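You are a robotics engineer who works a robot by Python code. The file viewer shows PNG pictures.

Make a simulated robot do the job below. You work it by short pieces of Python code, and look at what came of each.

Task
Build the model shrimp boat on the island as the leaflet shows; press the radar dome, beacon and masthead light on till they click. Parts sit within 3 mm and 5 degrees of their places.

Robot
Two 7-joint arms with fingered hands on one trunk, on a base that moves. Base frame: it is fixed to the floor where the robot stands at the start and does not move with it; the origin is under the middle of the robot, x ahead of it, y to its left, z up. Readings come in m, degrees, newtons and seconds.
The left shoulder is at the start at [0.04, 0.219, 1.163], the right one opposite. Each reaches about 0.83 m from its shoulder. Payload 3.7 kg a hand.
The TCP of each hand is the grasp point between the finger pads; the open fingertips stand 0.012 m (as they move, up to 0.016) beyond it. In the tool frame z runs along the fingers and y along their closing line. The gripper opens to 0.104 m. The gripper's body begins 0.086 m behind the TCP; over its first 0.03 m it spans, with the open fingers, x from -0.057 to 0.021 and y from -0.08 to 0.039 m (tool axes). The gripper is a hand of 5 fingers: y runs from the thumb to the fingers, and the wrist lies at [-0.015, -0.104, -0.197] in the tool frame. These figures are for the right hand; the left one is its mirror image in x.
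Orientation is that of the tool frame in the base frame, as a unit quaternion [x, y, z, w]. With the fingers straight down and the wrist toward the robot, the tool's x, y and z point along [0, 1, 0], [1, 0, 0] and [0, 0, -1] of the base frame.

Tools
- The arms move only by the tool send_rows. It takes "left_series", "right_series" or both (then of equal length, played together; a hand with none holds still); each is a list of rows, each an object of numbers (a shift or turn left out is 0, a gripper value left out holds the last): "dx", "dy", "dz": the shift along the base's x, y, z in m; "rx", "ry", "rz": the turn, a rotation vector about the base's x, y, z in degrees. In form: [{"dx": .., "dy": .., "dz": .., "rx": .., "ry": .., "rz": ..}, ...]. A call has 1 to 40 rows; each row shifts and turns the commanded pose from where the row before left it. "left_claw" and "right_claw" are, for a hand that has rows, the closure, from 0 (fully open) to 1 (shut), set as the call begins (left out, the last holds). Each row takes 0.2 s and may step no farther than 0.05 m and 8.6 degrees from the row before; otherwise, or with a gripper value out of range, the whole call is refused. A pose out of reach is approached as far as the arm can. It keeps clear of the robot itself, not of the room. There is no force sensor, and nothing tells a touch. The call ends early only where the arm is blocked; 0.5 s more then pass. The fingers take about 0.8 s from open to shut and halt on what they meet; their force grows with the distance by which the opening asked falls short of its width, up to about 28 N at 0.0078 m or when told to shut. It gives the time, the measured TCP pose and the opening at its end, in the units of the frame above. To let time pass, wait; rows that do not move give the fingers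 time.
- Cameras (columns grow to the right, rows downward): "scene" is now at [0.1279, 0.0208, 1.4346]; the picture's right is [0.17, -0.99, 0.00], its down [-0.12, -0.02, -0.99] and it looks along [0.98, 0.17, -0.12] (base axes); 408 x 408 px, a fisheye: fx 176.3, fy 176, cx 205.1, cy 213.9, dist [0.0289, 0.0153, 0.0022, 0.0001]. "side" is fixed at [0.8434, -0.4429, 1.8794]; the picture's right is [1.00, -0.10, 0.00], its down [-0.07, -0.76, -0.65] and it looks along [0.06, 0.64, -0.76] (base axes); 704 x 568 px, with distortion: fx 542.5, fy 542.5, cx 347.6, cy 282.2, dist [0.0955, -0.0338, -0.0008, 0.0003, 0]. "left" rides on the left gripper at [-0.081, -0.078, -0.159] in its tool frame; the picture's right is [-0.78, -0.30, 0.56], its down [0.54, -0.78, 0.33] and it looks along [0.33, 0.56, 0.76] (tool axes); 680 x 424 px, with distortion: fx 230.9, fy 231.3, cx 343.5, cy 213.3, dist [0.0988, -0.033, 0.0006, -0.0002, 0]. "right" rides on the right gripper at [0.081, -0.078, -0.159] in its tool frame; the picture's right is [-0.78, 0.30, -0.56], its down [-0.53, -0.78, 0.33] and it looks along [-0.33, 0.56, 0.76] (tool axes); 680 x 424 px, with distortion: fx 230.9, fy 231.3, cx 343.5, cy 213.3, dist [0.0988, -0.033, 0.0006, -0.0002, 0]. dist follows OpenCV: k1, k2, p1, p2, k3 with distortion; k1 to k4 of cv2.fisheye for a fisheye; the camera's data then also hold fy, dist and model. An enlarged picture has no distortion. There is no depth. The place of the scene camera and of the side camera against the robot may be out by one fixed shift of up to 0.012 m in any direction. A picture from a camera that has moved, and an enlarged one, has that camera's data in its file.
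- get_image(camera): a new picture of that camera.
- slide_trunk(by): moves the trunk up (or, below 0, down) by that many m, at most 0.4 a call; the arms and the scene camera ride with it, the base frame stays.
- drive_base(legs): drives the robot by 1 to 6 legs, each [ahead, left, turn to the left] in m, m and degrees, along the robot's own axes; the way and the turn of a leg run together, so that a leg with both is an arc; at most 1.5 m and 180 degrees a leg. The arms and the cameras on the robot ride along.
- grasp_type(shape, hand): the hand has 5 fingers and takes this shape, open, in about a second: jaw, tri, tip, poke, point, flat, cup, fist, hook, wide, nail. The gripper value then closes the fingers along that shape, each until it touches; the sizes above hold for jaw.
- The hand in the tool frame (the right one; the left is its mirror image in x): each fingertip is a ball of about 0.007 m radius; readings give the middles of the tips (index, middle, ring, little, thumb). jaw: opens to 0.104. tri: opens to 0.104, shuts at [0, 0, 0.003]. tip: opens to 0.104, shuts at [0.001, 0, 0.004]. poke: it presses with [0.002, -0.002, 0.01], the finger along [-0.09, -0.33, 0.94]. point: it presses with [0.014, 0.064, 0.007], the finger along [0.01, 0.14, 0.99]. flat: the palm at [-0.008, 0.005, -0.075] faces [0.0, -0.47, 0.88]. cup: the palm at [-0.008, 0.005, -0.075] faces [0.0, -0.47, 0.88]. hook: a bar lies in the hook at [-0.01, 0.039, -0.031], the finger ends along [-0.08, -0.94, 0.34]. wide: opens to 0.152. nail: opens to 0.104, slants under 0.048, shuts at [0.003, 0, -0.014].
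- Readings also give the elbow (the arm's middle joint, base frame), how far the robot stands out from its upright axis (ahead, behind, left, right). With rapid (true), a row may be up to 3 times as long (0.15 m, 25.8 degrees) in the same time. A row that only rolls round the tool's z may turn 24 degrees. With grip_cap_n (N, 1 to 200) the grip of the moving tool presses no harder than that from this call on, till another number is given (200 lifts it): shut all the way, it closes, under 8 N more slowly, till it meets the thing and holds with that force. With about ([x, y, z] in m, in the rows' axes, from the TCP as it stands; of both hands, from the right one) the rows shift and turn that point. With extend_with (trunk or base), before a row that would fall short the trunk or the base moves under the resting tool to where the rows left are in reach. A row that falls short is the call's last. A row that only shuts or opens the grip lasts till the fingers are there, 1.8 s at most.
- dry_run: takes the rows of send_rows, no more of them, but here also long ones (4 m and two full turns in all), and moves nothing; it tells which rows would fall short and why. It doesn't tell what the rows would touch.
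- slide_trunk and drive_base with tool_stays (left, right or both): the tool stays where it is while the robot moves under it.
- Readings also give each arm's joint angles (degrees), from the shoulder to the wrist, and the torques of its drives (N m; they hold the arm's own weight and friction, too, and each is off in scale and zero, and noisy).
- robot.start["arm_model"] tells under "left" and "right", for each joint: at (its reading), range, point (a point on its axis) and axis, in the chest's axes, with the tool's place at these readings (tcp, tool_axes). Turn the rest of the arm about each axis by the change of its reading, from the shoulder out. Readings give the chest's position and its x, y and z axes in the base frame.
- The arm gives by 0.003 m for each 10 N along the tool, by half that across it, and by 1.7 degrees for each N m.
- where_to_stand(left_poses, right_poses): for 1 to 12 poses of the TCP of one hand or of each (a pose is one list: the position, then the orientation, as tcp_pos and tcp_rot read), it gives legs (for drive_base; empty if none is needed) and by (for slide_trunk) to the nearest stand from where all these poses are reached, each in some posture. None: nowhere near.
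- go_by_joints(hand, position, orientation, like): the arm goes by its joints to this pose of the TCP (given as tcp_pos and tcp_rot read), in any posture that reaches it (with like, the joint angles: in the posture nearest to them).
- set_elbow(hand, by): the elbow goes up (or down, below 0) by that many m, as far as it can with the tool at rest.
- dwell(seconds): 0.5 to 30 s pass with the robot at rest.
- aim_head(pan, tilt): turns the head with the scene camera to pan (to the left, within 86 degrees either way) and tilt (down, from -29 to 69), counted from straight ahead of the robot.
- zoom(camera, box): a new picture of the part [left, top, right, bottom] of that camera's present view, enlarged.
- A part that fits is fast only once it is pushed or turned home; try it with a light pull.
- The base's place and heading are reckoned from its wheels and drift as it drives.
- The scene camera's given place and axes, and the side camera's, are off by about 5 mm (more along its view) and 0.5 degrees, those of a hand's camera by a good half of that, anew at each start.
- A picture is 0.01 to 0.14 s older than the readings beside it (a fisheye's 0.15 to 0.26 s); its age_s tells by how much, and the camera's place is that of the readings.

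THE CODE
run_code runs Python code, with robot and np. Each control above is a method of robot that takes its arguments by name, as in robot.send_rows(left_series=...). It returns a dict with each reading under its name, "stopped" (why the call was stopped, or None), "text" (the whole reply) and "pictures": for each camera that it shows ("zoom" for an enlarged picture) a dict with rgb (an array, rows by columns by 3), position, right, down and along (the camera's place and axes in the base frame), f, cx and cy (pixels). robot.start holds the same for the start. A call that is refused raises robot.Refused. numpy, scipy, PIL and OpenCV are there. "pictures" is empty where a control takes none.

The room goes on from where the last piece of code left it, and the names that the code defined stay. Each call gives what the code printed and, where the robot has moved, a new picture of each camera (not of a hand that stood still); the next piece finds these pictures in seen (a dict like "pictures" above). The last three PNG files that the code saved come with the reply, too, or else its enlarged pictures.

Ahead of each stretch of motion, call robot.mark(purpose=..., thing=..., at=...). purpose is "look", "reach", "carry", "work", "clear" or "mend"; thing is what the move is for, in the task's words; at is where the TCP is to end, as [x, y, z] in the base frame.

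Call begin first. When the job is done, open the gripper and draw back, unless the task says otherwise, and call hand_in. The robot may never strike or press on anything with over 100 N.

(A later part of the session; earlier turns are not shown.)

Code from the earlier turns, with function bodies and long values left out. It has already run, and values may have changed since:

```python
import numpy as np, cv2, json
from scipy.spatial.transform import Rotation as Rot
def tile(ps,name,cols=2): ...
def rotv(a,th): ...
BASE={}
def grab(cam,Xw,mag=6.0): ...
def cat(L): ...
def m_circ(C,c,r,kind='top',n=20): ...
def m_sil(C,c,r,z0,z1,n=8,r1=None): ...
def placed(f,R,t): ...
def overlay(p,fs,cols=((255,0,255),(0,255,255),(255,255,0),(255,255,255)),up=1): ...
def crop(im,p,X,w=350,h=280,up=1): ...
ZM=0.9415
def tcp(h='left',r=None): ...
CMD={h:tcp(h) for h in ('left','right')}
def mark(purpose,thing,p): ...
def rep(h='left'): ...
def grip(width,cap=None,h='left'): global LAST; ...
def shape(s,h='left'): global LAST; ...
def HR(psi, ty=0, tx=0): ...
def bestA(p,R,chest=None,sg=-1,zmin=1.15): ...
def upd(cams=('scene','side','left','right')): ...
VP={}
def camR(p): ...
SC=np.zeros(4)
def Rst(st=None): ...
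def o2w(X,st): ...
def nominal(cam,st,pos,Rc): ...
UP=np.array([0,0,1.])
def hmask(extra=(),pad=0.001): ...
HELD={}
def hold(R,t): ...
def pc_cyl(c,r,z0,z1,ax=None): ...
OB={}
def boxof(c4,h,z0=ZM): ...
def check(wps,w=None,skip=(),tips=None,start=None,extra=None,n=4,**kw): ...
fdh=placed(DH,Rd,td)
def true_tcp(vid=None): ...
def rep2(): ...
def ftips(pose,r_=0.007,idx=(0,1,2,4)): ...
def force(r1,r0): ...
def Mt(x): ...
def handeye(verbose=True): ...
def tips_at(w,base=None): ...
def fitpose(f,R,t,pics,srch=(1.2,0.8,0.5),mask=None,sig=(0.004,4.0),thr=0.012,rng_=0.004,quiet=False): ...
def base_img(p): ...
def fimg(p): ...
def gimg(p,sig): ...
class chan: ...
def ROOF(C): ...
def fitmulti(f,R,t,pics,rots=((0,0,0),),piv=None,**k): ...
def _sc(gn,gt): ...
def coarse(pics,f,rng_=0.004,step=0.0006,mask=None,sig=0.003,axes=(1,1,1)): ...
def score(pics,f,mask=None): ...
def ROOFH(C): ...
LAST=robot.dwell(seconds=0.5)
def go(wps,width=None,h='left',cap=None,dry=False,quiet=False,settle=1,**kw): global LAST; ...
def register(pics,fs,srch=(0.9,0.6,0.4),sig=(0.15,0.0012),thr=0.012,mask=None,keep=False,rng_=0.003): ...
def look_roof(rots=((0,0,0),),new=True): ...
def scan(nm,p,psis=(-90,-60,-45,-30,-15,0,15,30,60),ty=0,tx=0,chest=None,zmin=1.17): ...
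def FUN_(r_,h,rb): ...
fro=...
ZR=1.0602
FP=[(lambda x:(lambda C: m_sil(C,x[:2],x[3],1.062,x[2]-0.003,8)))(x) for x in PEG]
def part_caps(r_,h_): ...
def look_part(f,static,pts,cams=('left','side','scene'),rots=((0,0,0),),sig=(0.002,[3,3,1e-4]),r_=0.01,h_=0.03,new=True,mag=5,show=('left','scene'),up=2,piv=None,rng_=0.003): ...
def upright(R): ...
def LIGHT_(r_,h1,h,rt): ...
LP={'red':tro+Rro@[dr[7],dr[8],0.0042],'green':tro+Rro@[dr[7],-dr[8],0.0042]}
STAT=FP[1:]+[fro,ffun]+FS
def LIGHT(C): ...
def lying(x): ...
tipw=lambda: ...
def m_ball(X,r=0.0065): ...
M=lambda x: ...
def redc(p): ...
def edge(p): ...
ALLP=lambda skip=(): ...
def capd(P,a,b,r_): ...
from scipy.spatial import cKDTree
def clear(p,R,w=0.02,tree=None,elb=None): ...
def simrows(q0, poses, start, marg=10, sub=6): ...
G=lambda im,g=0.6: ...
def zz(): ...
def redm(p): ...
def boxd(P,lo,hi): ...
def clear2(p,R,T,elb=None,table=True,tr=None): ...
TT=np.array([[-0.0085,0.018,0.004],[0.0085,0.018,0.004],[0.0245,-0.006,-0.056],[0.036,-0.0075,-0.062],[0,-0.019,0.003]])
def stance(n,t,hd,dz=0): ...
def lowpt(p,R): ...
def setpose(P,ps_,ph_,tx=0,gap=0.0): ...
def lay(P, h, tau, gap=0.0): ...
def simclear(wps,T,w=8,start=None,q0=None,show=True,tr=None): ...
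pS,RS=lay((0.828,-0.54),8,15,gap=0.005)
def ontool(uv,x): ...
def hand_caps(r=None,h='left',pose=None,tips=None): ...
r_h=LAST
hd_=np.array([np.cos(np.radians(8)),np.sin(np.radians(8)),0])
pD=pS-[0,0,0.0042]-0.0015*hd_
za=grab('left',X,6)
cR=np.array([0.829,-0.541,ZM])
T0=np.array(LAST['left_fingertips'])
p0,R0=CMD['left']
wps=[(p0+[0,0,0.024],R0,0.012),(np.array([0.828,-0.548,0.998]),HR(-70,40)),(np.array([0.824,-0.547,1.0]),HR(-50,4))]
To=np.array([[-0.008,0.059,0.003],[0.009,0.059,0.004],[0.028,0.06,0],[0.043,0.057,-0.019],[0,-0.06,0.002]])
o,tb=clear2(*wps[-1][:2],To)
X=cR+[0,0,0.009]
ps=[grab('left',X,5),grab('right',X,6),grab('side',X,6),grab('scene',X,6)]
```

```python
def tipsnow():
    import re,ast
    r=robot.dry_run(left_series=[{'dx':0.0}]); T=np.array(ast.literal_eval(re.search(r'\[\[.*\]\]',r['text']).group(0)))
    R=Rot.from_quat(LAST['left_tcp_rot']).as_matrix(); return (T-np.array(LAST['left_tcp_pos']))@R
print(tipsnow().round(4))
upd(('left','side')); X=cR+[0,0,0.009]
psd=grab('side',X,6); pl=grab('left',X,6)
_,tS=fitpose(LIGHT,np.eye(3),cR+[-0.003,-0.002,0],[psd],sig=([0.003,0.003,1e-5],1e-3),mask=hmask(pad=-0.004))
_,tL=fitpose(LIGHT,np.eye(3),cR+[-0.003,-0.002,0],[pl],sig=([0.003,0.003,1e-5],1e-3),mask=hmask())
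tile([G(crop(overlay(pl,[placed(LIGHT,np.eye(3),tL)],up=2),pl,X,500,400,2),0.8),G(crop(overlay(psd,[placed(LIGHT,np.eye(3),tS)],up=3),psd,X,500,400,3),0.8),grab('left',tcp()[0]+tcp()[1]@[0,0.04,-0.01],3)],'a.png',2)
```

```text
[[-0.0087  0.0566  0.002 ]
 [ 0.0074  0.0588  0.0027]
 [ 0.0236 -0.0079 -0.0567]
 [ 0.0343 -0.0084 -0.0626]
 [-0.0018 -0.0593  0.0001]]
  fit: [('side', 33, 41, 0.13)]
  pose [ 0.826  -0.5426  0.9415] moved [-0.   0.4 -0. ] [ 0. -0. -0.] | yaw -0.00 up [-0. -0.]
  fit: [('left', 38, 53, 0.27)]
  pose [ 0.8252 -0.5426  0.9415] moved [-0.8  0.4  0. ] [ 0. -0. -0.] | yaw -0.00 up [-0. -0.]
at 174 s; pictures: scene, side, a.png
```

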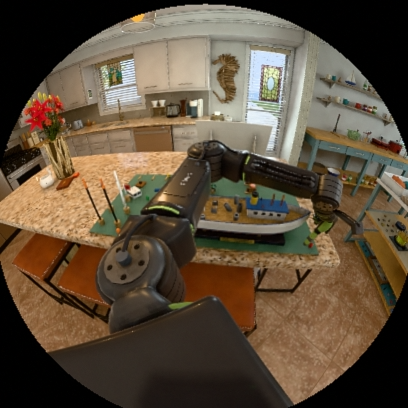

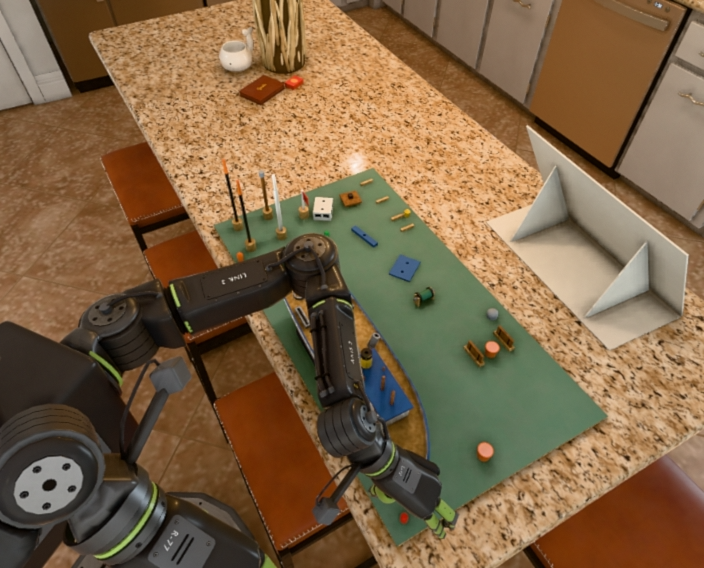

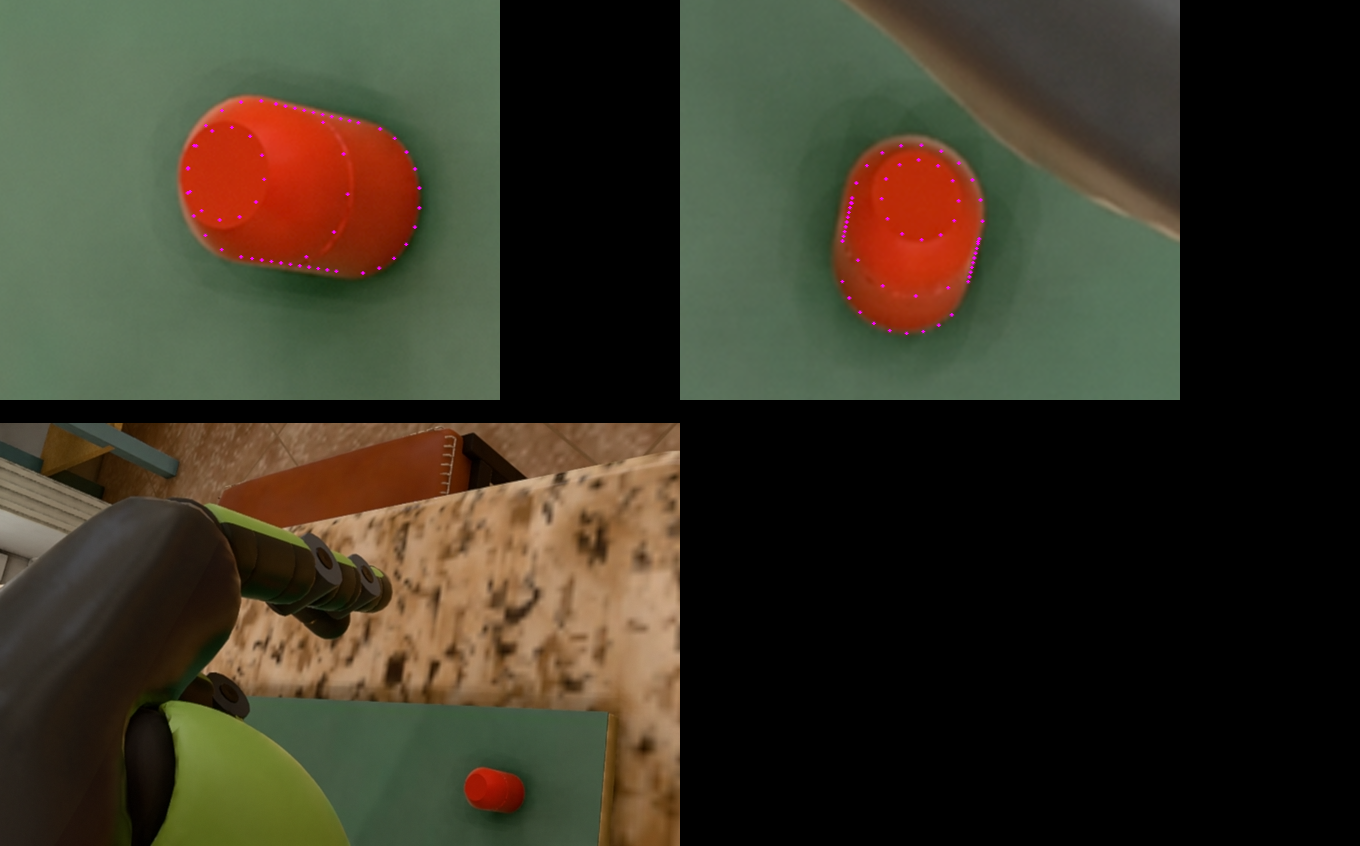

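```python
cR=np.array([0.8256,-0.5426,ZM]); Rg=HR(-55,4); gT=np.array([0.0002,0.0022,0.0033]); off=np.array([0.0015,0.0005,-0.0015])
pg=cR+[0,0,0.0112]-Rg@gT-off
del OB['red']; tree=cKDTree(ALLP())
wps=[(pg+[0,0,0.022],Rg,0.015),(pg,Rg,0.008)]
simclear(wps,TT)
mark('mend','red light',pg)
go(wps,width=0.024,cap=3,settle=1); r_h=LAST; print(np.round(LAST['left_fingertips'],4).tolist())
upd(('left','side','right')); X=cR+[0,0,0.009]; pl=grab('left',X,6)
_,tL=fitpose(LIGHT,np.eye(3),cR,[pl],sig=([0.003,0.003,1e-5],1e-3),mask=hmask(pad=-0.001))
pT,RT=tcp(); print('light axis in tool',RT.T@(tL+[0,0,0.0112]-pT))
tips3=lambda: [tcp()[0]+tcp()[1]@np.array(LAST['left_fingertips'][i])*(1+SC[0]) for i in (0,1,4)]
tile([G(overlay(pl,[placed(LIGHT,np.eye(3),tL)]+[m_ball(X_) for X_ in tips3()]),0.65),G(grab('side',X,6)),G(grab('right',X,6))],'a.png',2)
```

```text
6 rows (hand,caps,forearm,table,joint): [(26, 8, 69, 136, 36), (24, 15, 63, 126, 35), (18, 15, 57, 116, 35), (16, 15, 52, 108, 35), (16, 15, 49, 102, 35), (16, 15, 48, 100, 35)]
  end q [93, 51, -97, 109, 56, -69, 62] elbow [ 0.85  -0.176  1.181] wrist [ 0.764 -0.456  1.156]
t 176.1 stopped None | tcp [ 0.8234 -0.5416  0.9557] err mm [ 0.9 -0.  -1.8] deg [ 0.08 -0.04 -0.1 ] | w 0.0258 | q [94, 51, -98, 109, 55, -69, 63] elbow [ 0.85  -0.184  1.18 ] chest z 1.1606
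[[-0.0083, 0.0194, 0.0039], [0.0095, 0.0187, 0.0023], [0.0244, -0.0068, -0.0571], [0.0358, -0.0084, -0.0638], [0.0006, -0.0189, 0.0018]]
  fit: [('left', 42, 50, 0.11)]
  pose [ 0.8245 -0.542   0.9415] moved [-1.1  0.6  0. ] [ 0.  0. -0.] | yaw -0.00 up [ 0. -0.]
light axis in tool [0.0005 0.001  0.003 ]
at 176 s; pictures: scene, left, side, a.png
```

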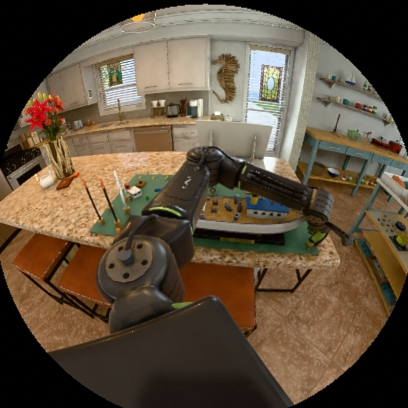

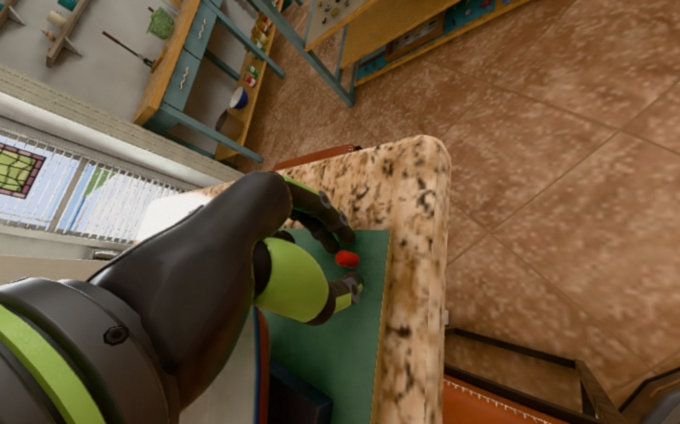

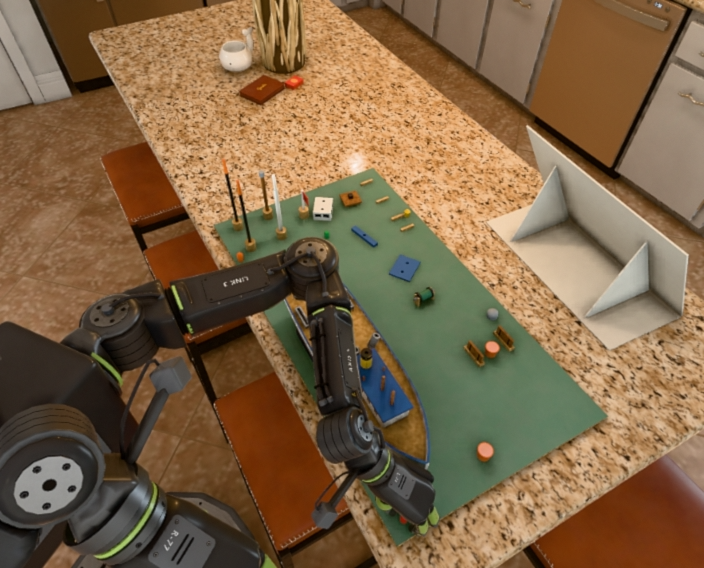

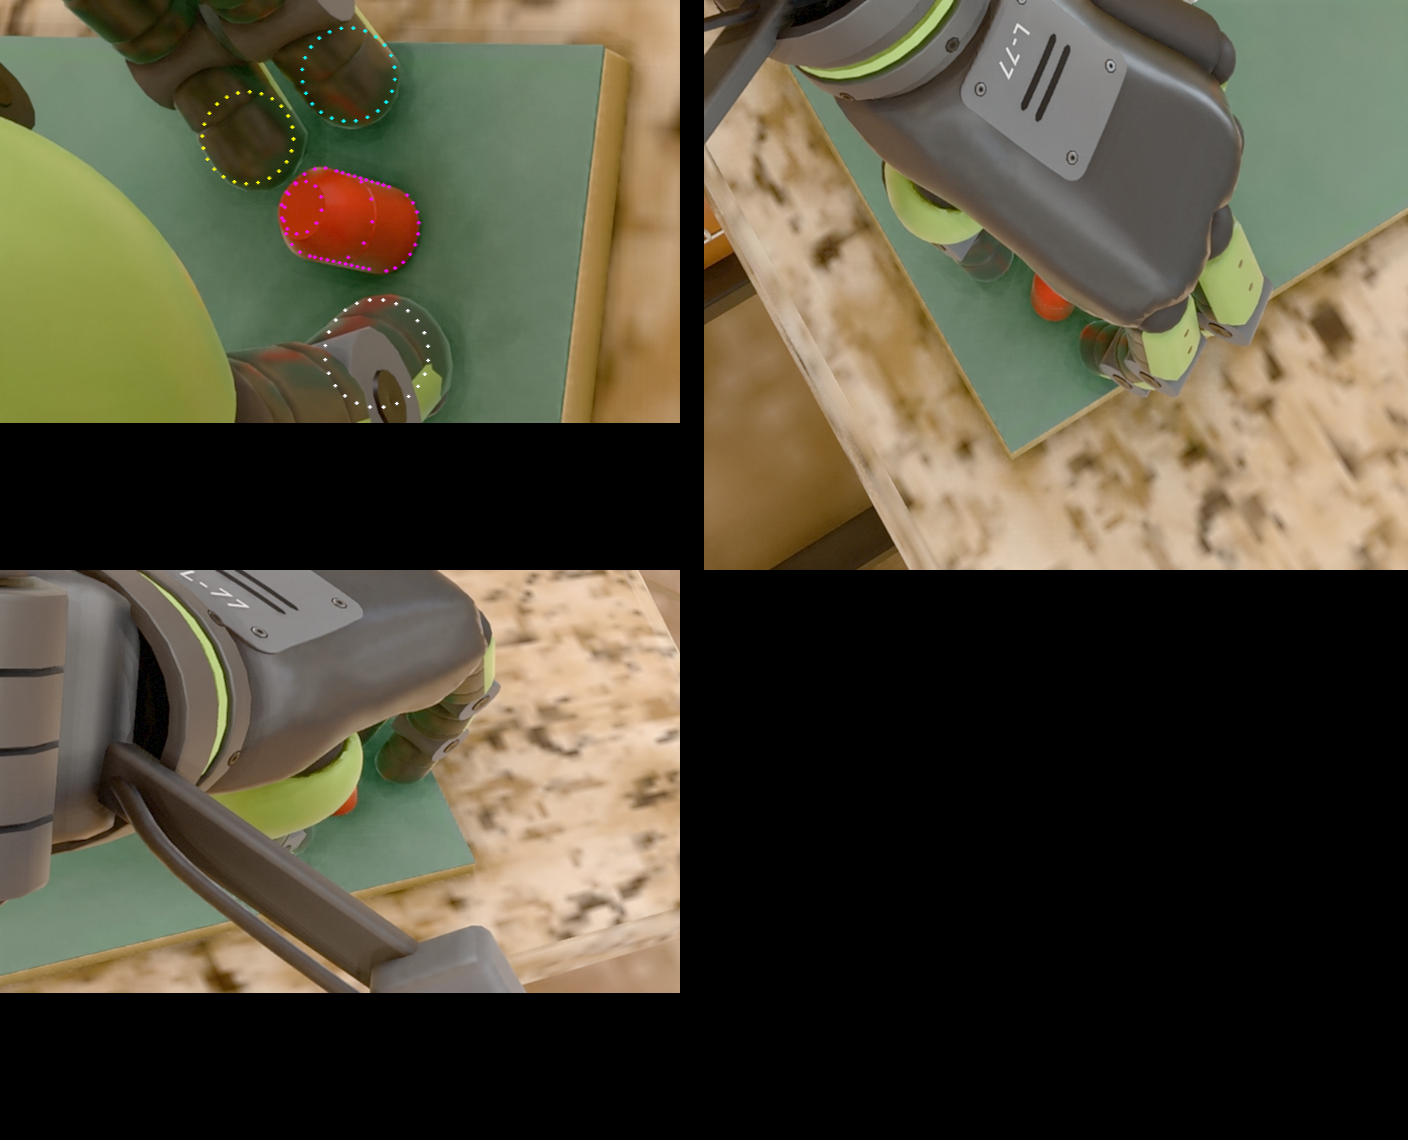

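```python
grip(0.0,cap=3); za=grab('left',X,6)
mark('mend','red light',pg+0.008*UP)
go([(pg+[0,0,0.008],Rg,0.006)],settle=0); print(np.round(LAST['left_fingertips'],4).tolist())
upd(('left','side','right')); pl=grab('left',X+0.008*UP,6)
R2,t2=fitpose(LIGHT,np.eye(3),tL+[0,0,0.008],[pl],sig=([0.002,0.002,0.0006],[5,5,1e-3]),mask=hmask(pad=-0.001))
tile([G(za,0.65),G(overlay(pl,[placed(LIGHT,R2,t2)]),0.65),G(grab('side',X,6)),G(grab('right',X,6))],'a.png',2)
```

```text
t 177.6 stopped None | tcp [ 0.8233 -0.5415  0.9558] err mm [ 0.8  0.1 -1.7] deg [-0.03 -0.06 -0.21] | w 0.0048 | q [94, 51, -98, 109, 55, -69, 63] elbow [ 0.85  -0.184  1.18 ] chest z 1.1605
tips [[-0.0089, 0.0089, 0.0037], [0.0087, 0.0104, 0.0043], [0.025, -0.0065, -0.059], [0.0367, -0.0072, -0.0652], [-0.0003, -0.0107, 0.0032]]
t 178.3 stopped None | tcp [ 0.8229 -0.5414  0.9625] err mm [ 0.4  0.1 -3. ] deg [-0.03 -0.06 -0.1 ] | w 0.005 | q [94, 52, -97, 109, 56, -69, 63] elbow [ 0.852 -0.18   1.183] chest z 1.1606
[[-0.0089, 0.0089, 0.0037], [0.009, 0.0082, 0.004], [0.0249, -0.0062, -0.0604], [0.0365, -0.0064, -0.0656], [-0.0003, -0.0107, 0.0032]]
  fit: [('left', 31, 37, 0.09)]
  pose [ 0.8246 -0.541   0.9521] moved [0.1 1.  2.6] [-0.22  0.55 -0.  ] | yaw -0.00 up [0.55 0.22]
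at 178 s; pictures: scene, left, side, a.png
```

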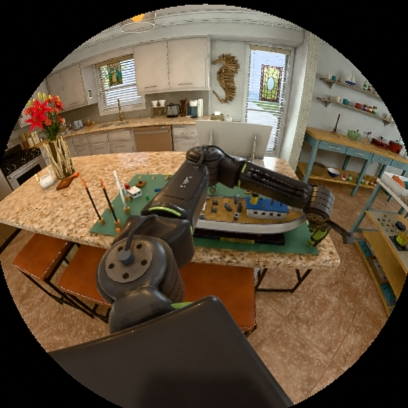

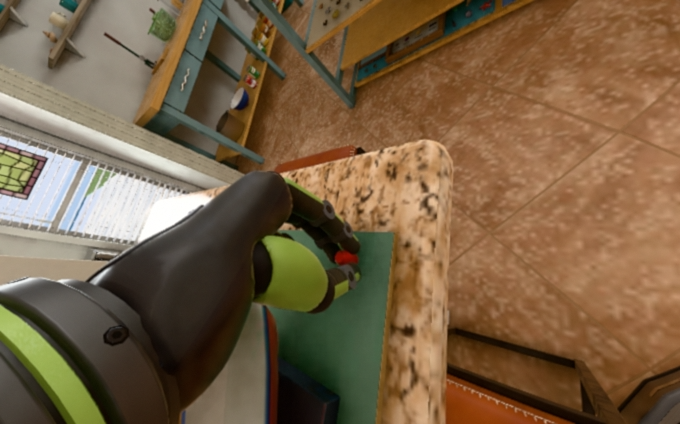

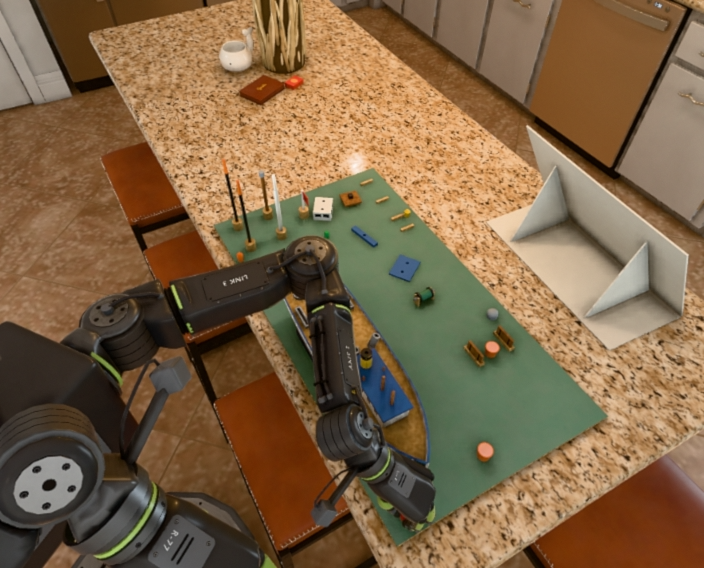

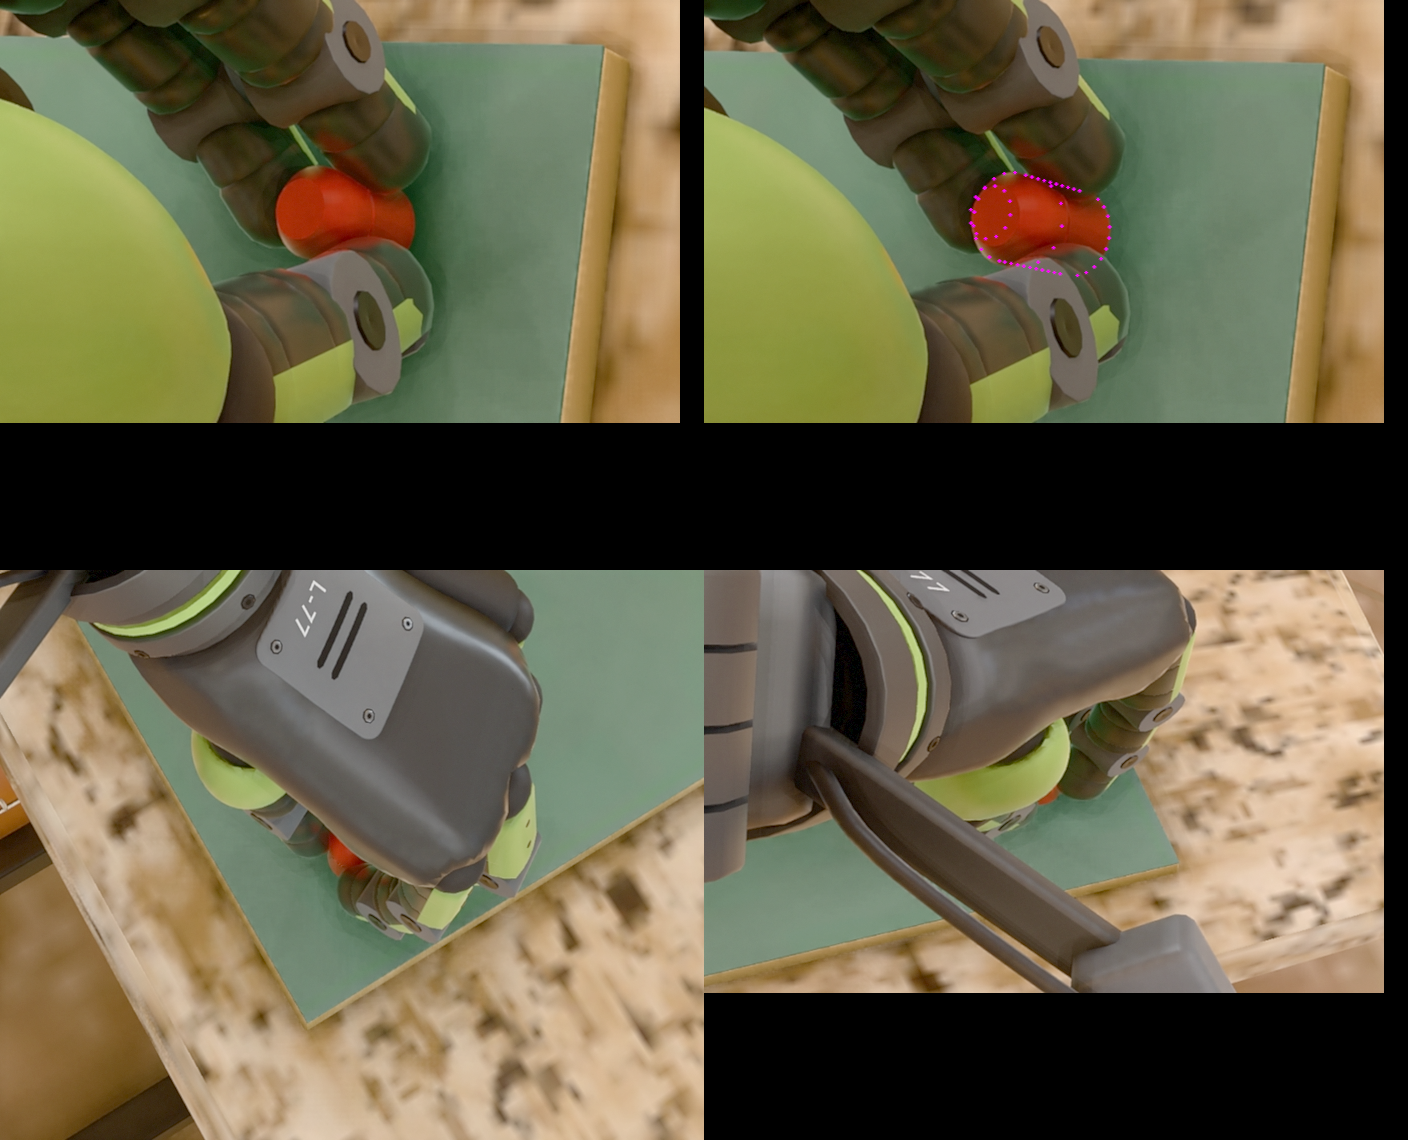

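```python
def LIGHT(C): return cat([m_circ(C,(0,0,0),0.00595,'bottom',24),m_sil(C,(0,0),0.00595,0.0005,0.0145,10),m_circ(C,(0,0,0.0156),0.00585,'back',20),m_circ(C,(0,0,0.0108),0.00595,'front',12),m_circ(C,(0,0,0.0188),0.0038,'top',14)])
pT,RT=tcp()
R2,t2=fitpose(LIGHT,np.eye(3),np.r_[tL[:2],pT[2]-0.0143],[pl],sig=([0.002,0.002,1e-5],[3,3,1e-3]),mask=hmask(pad=-0.001),rng_=0.003)
HELD['R']=RT.T@R2; HELD['t']=RT.T@(t2-pT); print(HELD['t'],HELD['R'][:,2])
def aim(psi,t,Rp=None):
    # hand pose with heading about psi that stands the held (round) part along Rp's z at t
    R=HR(psi); a=R@HELD['R'][:,2]; want=UP if Rp is None else Rp; ax_=np.cross(a,want); s=np.linalg.norm(ax_)
    if s>1e-9: R=rotv(ax_/s,np.arctan2(s,a@want))@R
    return np.array(t)-R@HELD['t'],R
print(LP)
tp=np.array([0.8976,-0.3494,ZR]); off=np.array([0.0005,0.0,-0.001])
pH,RH=aim(5,tp+[0,0,0.016]-off); p0,R0=CMD['left']
wps=[(p0+[-0.004,-0.004,0.05],R0,0.025),(np.array([0.835,-0.525,1.11]),HR(-40,4)),(np.array([0.895,-0.42,1.14]),HR(-5,3)),(pH+[0.004,0,0.035],RH),(pH,RH,0.012)]
TTh=np.array(LAST['left_fingertips']); simclear(wps,TTh); check(wps,tips=TTh,extra=part_caps(0.006,0.019),n=6)
check([(pH-[0,0,0.016],RH)],tips=tips_at(0.018,TTh),start=(pH,RH),n=6)
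go(wps,dry=True)
```

```text
fit: [('left', 30, 35, 0.11)]
  pose [ 0.8277 -0.5414  0.9482] moved [3.2 0.7 0. ] [-1.25 -1.82 -0.  ] | yaw 0.02 up [-1.82  1.25]
[0.0029 0.0027 0.0145] [ 0.0567 -0.035  -0.9978]
{'red': array([ 0.8976, -0.3494,  1.0603]), 'green': array([ 0.8582, -0.3492,  1.0606])}
16 rows (hand,caps,forearm,table,joint): [(18, 15, 56, 113, 34), (27, 8, 67, 131, 34), (27, 8, 83, 158, 35), (39, 8, 104, 191, 35), (41, 3, 126, 227, 29), (49, 3, 141, 251, 23), (55, 3, 149, 261, 18), (50, 3, 155, 264, 14), (34, 3, 160, 265, 10), (26, 11, 175, 279, 9), (24, 11, 184, 276, 9), (19, 11, 183, 268, 9), (18, 11, 175, 258, 9), (14, 11, 166, 247, 10), (13, 11, 160, 238, 11), (11, 3, 157, 235, 11)]
  end q [135, 66, -120, 116, 76, -103, 98] elbow [ 0.827 -0.067  1.271] wrist [ 0.797 -0.358  1.293]
  clearances mm (pose/40,capsule): [('lp_red', 6, 39, 18), ('funnel', 13, 39, 11), ('peg2', 13, 39, 11), ('roof', 16, 39, 18), ('rim', 18, 0, 15), ('dh', 20, 39, 18)]
  clearances mm (pose/2,capsule): [('lp_red', 5, 1, 3), ('roof', 5, 1, 3), ('dh', 9, 1, 11), ('peg2', 10, 1, 12), ('lp_green', 12, 1, 11), ('funnel', 13, 0, 11)]
16 every row is in reach
at 178 s; pictures: scene, side
```

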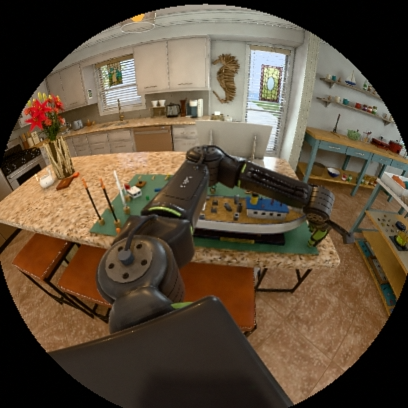

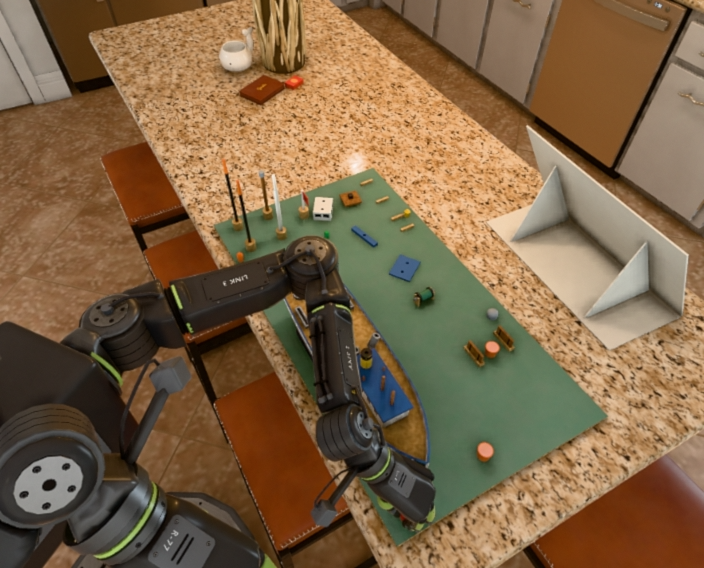

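```python
print(robot.start['pictures'].keys() if 'pictures' in robot.start else None)
Rr=Rot.from_quat(r_h['left_tcp_rot']).as_matrix()
try:
    p_=robot.start['pictures']['left']; Rr=Rot.from_quat(robot.start['left_tcp_rot']).as_matrix(); CT=(Rr.T@(np.array(p_['position'])-robot.start['left_tcp_pos']),Rr.T@camR(p_))
except Exception as e:
    print('no start pic',e); CT=(np.array([-0.081,-0.078,-0.159]),None)
print(CT)
def pictcp(p=None):
    # the hand's pose (map) that goes with a hand picture, through that picture's registered or nominal camera pose
    p=p or BASE['left']; R=camR(p)@CT[1].T; t=o2w(np.array(p['position'])-R@CT[0],p['st']); R=Rst(p['st'])@R
    if p['vid'] in VP:
        pos,Rc=nominal('left',p['st'],p['position'],camR(p)); P,Rv=VP[p['vid']]; D=Rv@Rc.T; return P+D@(t-pos),D@R
    return t,R
if CT[1] is not None:
    pT,RT=pictcp(); print(pT,tcp()[0])
    R2,t2=fitpose(LIGHT,np.eye(3),np.r_[tL[:2],pT[2]-0.0143],[pl],sig=([0.002,0.002,1e-5],[3,3,1e-3]),mask=hmask(pad=-0.001),rng_=0.003)
    print(RT.T@(t2-pT),RT.T@R2[:,2])
```

```text
dict_keys(['scene', 'right', 'left', 'side'])
(array([-0.0803, -0.0775, -0.1601]), array([[-0.7763,  0.5355,  0.3324],
       [-0.2989, -0.7771,  0.5539],
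       [ 0.5549,  0.3307,  0.7634]]))
[ 0.823  -0.54    0.9635] [ 0.8229 -0.5414  0.9625]
  fit: [('left', 35, 38, 0.13)]
  pose [ 0.827  -0.5413  0.9492] moved [2.5 0.7 0. ] [-1.01 -1.97  0.  ] | yaw 0.02 up [-1.97  1.01]
[0.0016 0.0033 0.0145] [ 0.0532 -0.0303 -0.9981]
at 178 s; pictures: none, as the robot has not moved
```

```python
CT=(np.array([-0.081,-0.078,-0.159]),CT[1])
pT,RT=pictcp(); HELD['t']=np.array([0.001,0.0025,0.0145]); HELD['R']=RT.T@R2
pH,RH=aim(5,tp+[0,0,0.016]-off)
wps[-2]=(pH+[0.004,0,0.035],RH); wps[-1]=(pH,RH,0.012)
mark('mend','red light',pH-[0,0,0.016])
go(wps,settle=2); r_h=LAST; print(np.round(LAST['left_fingertips'],4).tolist())
print(FP, STAT)
```

```text
t 182.6 stopped None | tcp [ 0.8955 -0.3517  1.0909] err mm [ 0.3 -0.4 -0.8] deg [0.3  0.44 0.06] | w 0.0061 | q [119, 69, -101, 116, 72, -110, 96] elbow [ 0.837 -0.075  1.236] chest z 1.1634
[[-0.0088, 0.0077, 0.0043], [0.0083, 0.0095, 0.0031], [0.0249, -0.0062, -0.0604], [0.0365, -0.0064, -0.0656], [-0.0003, -0.0107, 0.0032]]
[<function <lambda>.<locals>.<lambda> at 0x7f83a5ea74c0>, <function <lambda>.<locals>.<lambda> at 0x7f83a5cf32e0>, <function <lambda>.<locals>.<lambda> at 0x7f83a5cf37e0>] [<function <lambda>.<locals>.<lambda> at 0x7f83a5cf32e0>, <function <lambda>.<locals>.<lambda> at 0x7f83a5cf37e0>, <function placed.<locals>.g at 0x7f83a5edcf40>, <function placed.<locals>.g at 0x7f83a5cf1da0>, <function placed.<locals>.g at 0x7f83a5cd7ec0>, <function placed.<locals>.g at 0x7f83a5cc4040>, <function placed.<locals>.g at 0x7f83a5cc4180>, <function placed.<locals>.g at 0x7f83a5cc42c0>]
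at 183 s; pictures: scene, left, side
```

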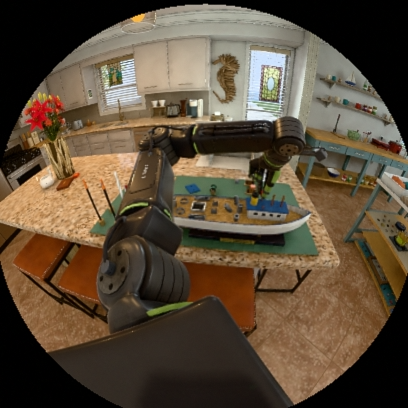

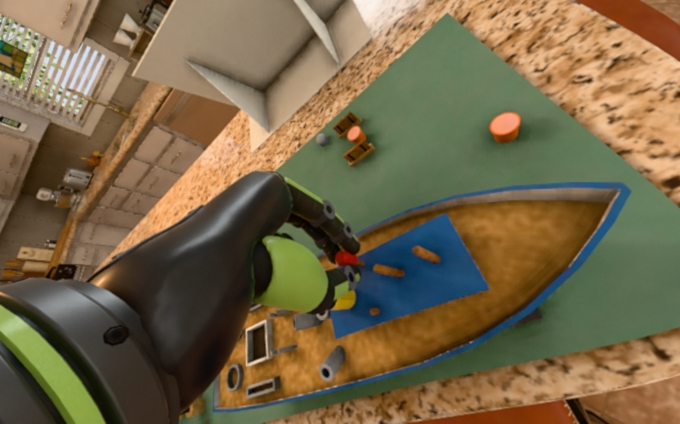

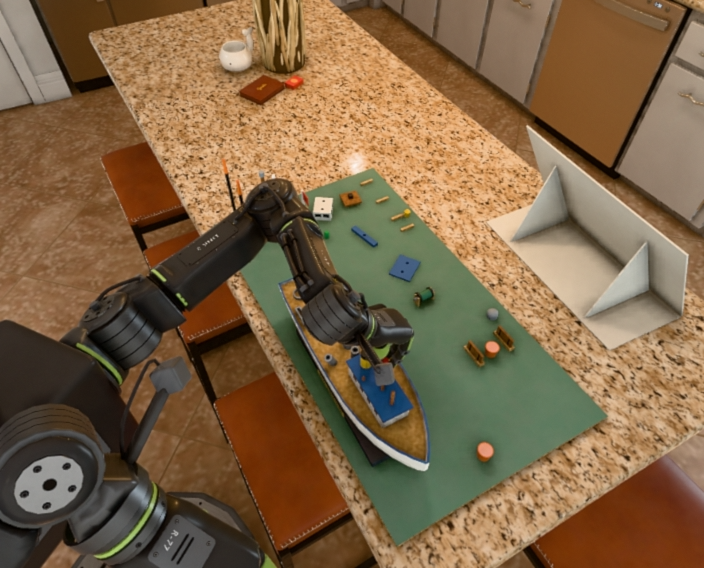

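```python
def m_peg(c,r,z0,z1): return lambda C: cat([m_sil(C,c[:2],r,z0+0.001,z1-0.0005,6),m_circ(C,(c[0],c[1],z1),r,'top',10)])
flp=[m_peg(LP[k],0.0023,ZR,ZR+0.010) for k in ('red','green')]
ST1=[FP[1],FP[2],fro,fdh,flp[1]]
R2,t2=look_part(LIGHT,ST1,[np.array([0.877,-0.40,1.07])],cams=('left','scene','right','side'),r_=0.007,h_=0.02,show=('left','scene','right'),up=3,sig=(0.002,[4,4,1e-3]))
print('light bottom - peg',(1000*(t2-tp)).round(1)); rep2()
X=t2+0.002*UP
ps=[grab('left',X,6),grab('right',X,6),grab('scene',X,6),grab('side',X,6)]
tile([G(crop(overlay(p,[placed(LIGHT,R2,t2),flp[0]],up=u),p,X,500,400,u),0.7) for p,u in zip(ps,(2,3,5,4))]+[G(crop(overlay(p,[],up=u),p,X,500,400,u),0.7) for p,u in zip(ps[:2],(2,3))],'b.png',3)
```

```text
reg ('left', 47) inl 177/223 things seemed off by [-0.6 -0.6  0.7] rot [0.03 0.02 0.03]
  reg ('scene', 47) inl 445/537 things seemed off by [-0.2 -0.2 -0.1] rot [-0.01 -0.08  0.06]
  reg ('right', 47) inl 70/103 things seemed off by [ 0.5 -0.5  0.3] rot [ 0.05  0.   -0.07]
  fit: [('left', 18, 20, 0.15), ('scene', 13, 13, 0.06)]
  pose [ 0.8991 -0.3495  1.0779] moved [ 2.  -0.1  0.7] [ 2.85 -3.45  0.  ] | yaw 60.21 up [-3.44 -2.84]
light bottom - peg [ 1.5 -0.1 17.7]
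  true tcp [ 0.896  -0.3512  1.0903] minus cmd [ 0.8  0.2 -1.4] [0.27 0.42 0.03]
at 183 s; pictures: a.png, b.png
```

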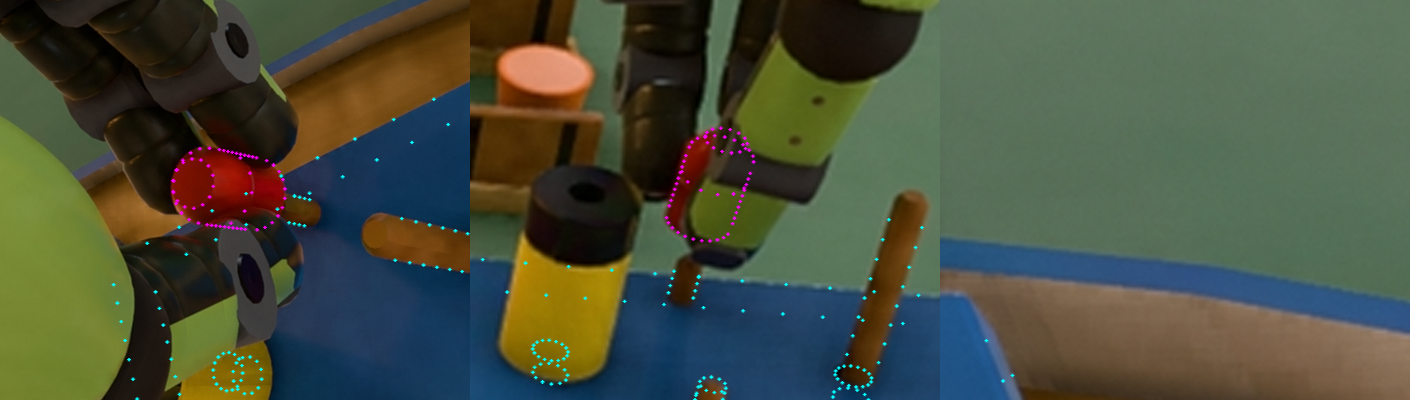

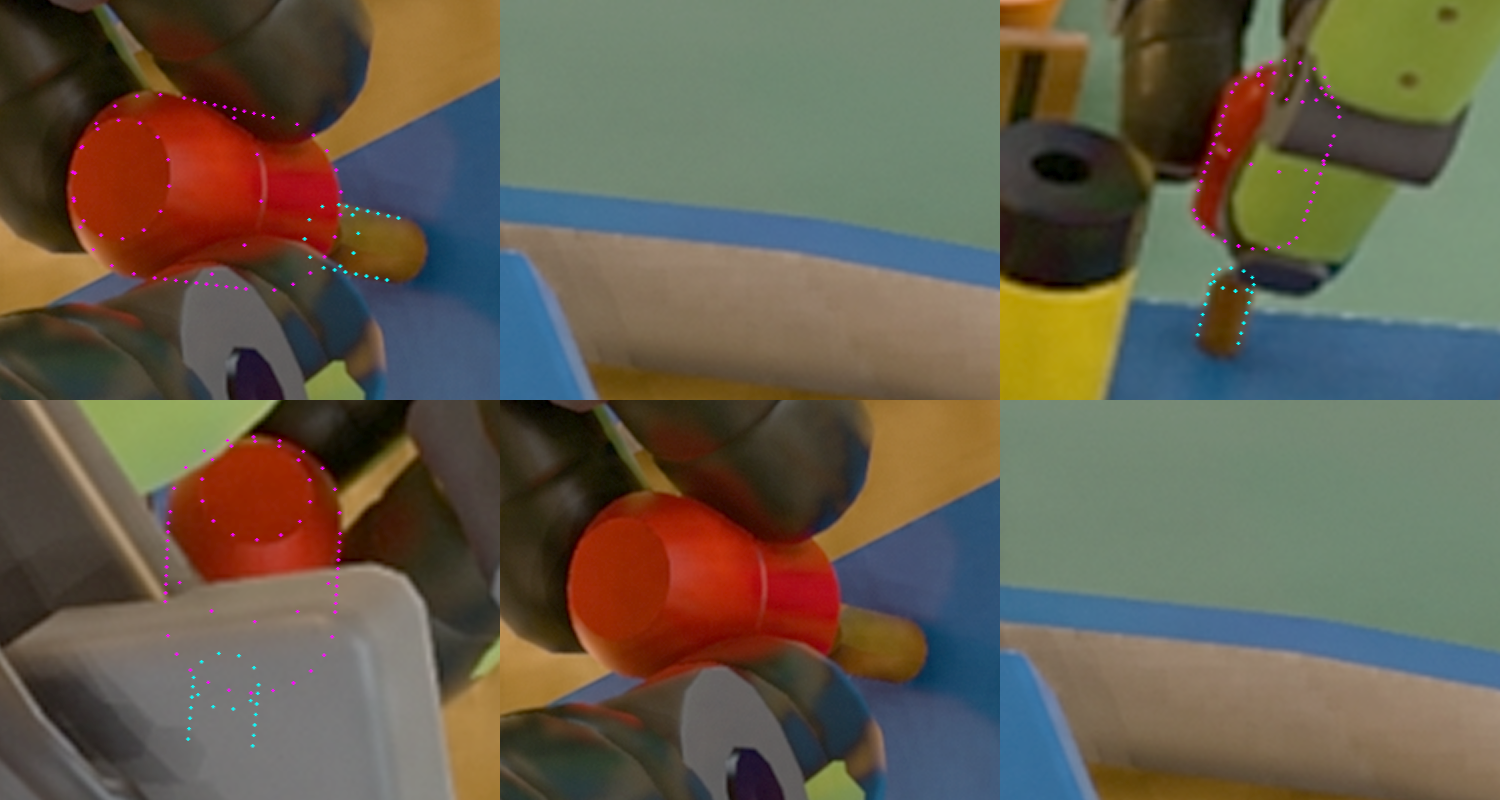

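```python
hold(R2,t2)
pA,RA=aim(5,tp+[0,0,0.0125]); pB=pA-[0,0,0.0055]
mark('mend','red light',pA-[0,0,0.0125])
go([(pA,RA,0.004),(pB,RA,0.003)],settle=2); force(LAST,r_h); print(np.round(LAST['left_fingertips'],4).tolist())
R2,t2=look_part(LIGHT,ST1,[np.array([0.877,-0.40,1.07])],cams=('left','scene','side'),r_=0.007,h_=0.02,show=('left','scene','side'),up=4,sig=(0.002,[3,3,1e-3]),mag=6)
print('light bottom - peg',(1000*(t2-tp)).round(1)); rep2()
```

```text
t 184.1 stopped None | tcp [ 0.8941 -0.3507  1.0803] err mm [-0.5 -0.2 -1. ] deg [ 0.04  0.38 -0.17] | w 0.0059 | q [118, 71, -100, 116, 73, -107, 96] elbow [ 0.832 -0.062  1.23 ] chest z 1.1634
  dtorque [-0.68  0.7  -0.47  0.64  0.13  0.04 -0.06] force on hand ~ [ 1.  -1.4  1.3]
[[-0.0088, 0.0077, 0.0043], [0.0083, 0.0095, 0.0031], [0.0249, -0.0062, -0.0604], [0.0365, -0.0064, -0.0656], [-0.0003, -0.0107, 0.0032]]
  reg ('left', 48) inl 161/192 things seemed off by [-0.8 -1.2 -0.7] rot [-0.03 -0.    0.05]
  reg ('scene', 48) inl 342/516 things seemed off by [-0.3 -0.3 -0.2] rot [-0.11 -0.11  0.09]
  fit: [('left', 21, 21, 0.07), ('scene', 9, 12, 0.47)]
  pose [ 0.8977 -0.3501  1.068 ] moved [ 0.1 -0.7  0.8] [-2.62 -2.61  0.  ] | yaw 60.26 up [-2.61  2.61]
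light bottom - peg [ 0.1 -0.7  7.8]
  true tcp [ 0.8949 -0.3496  1.081 ] minus cmd [ 0.3  0.9 -0.3] [ 0.07  0.38 -0.21]
at 184 s; pictures: scene, left, side, a.png
```

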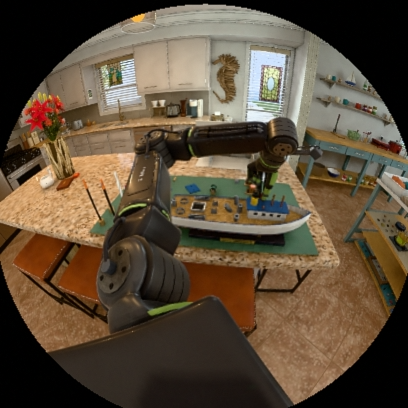

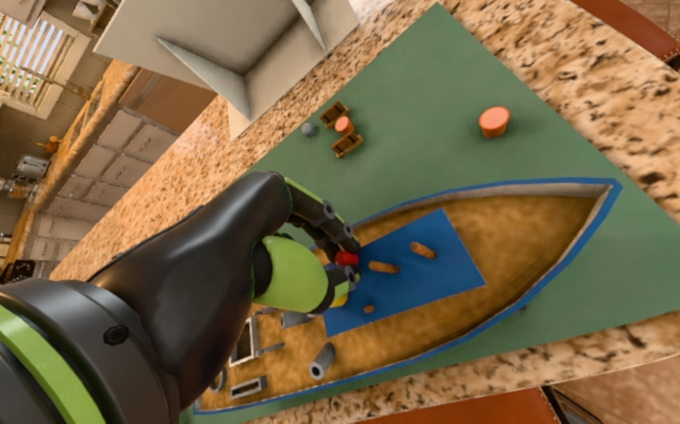

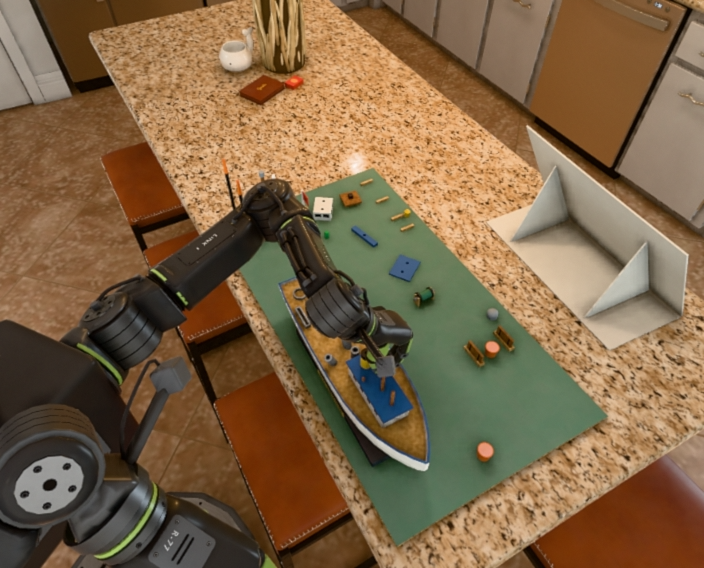

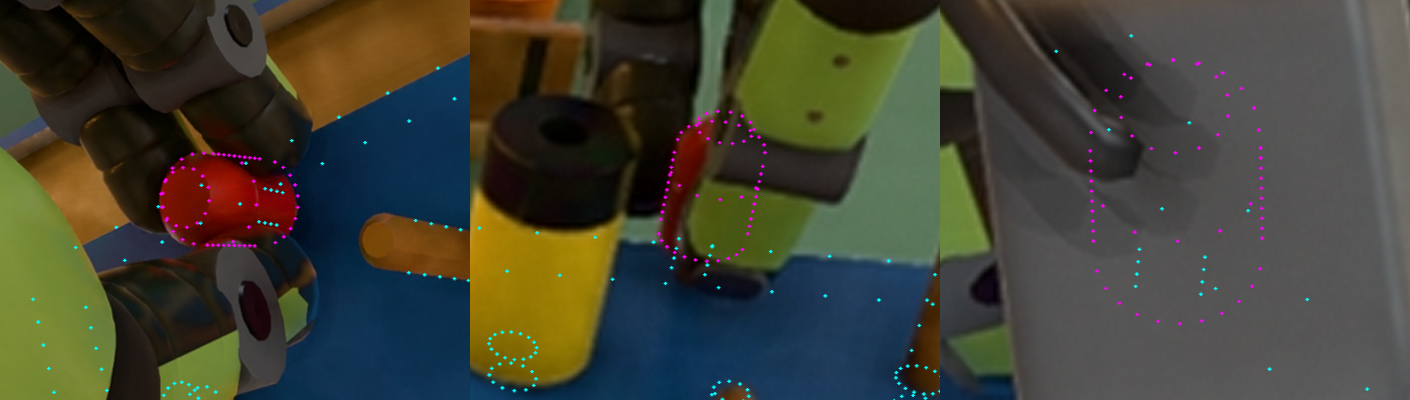

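```python
pC=pB+[0,0.0002,-0.0068]
mark('mend','red light',pC)
go([(pC,RA,0.003)],settle=2); force(LAST,r_h); print(np.round(LAST['left_fingertips'],4).tolist())
R2,t2=look_part(LIGHT,ST1,[np.array([0.877,-0.40,1.07])],cams=('left','scene'),r_=0.007,h_=0.02,show=('left','scene'),up=4,sig=(0.002,[3,3,1e-3]),mag=6)
print('light bottom - peg',(1000*(t2-tp)).round(1)); rep2()
```

```text
t 185.4 stopped None | tcp [ 0.8967 -0.3508  1.0733] err mm [ 2.1 -0.4 -1.1] deg [ 0.02  0.22 -0.17] | w 0.0059 | q [117, 72, -100, 116, 73, -106, 96] elbow [ 0.833 -0.065  1.225] chest z 1.1634
  dtorque [-1.15  0.88 -0.7   0.2   0.09  0.08 -0.08] force on hand ~ [-0.4 -1.   2.6]
[[-0.0088, 0.0077, 0.0043], [0.0083, 0.0095, 0.0031], [0.0249, -0.0062, -0.0604], [0.0365, -0.0064, -0.0656], [-0.0005, -0.0114, 0.0027]]
  reg ('left', 49) inl 147/182 things seemed off by [-1.  -0.3  0.7] rot [ 0.02 -0.01  0.12]
  reg ('scene', 49) inl 424/517 things seemed off by [-0.5 -0.2 -0. ] rot [-0.04 -0.11  0.11]
  fit: [('left', 17, 20, 0.09), ('scene', 13, 14, 0.2)]
  pose [ 0.8988 -0.3491  1.0604] moved [1.2 0.1 0. ] [-0.95 -1.46 -0.  ] | yaw 60.29 up [-1.46  0.95]
light bottom - peg [1.2 0.3 0.2]
  true tcp [ 0.8978 -0.3505  1.0726] minus cmd [ 3.2 -0.2 -1.9] [ 0.01  0.23 -0.29]
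at 185 s; pictures: scene, left, side, a.png
```

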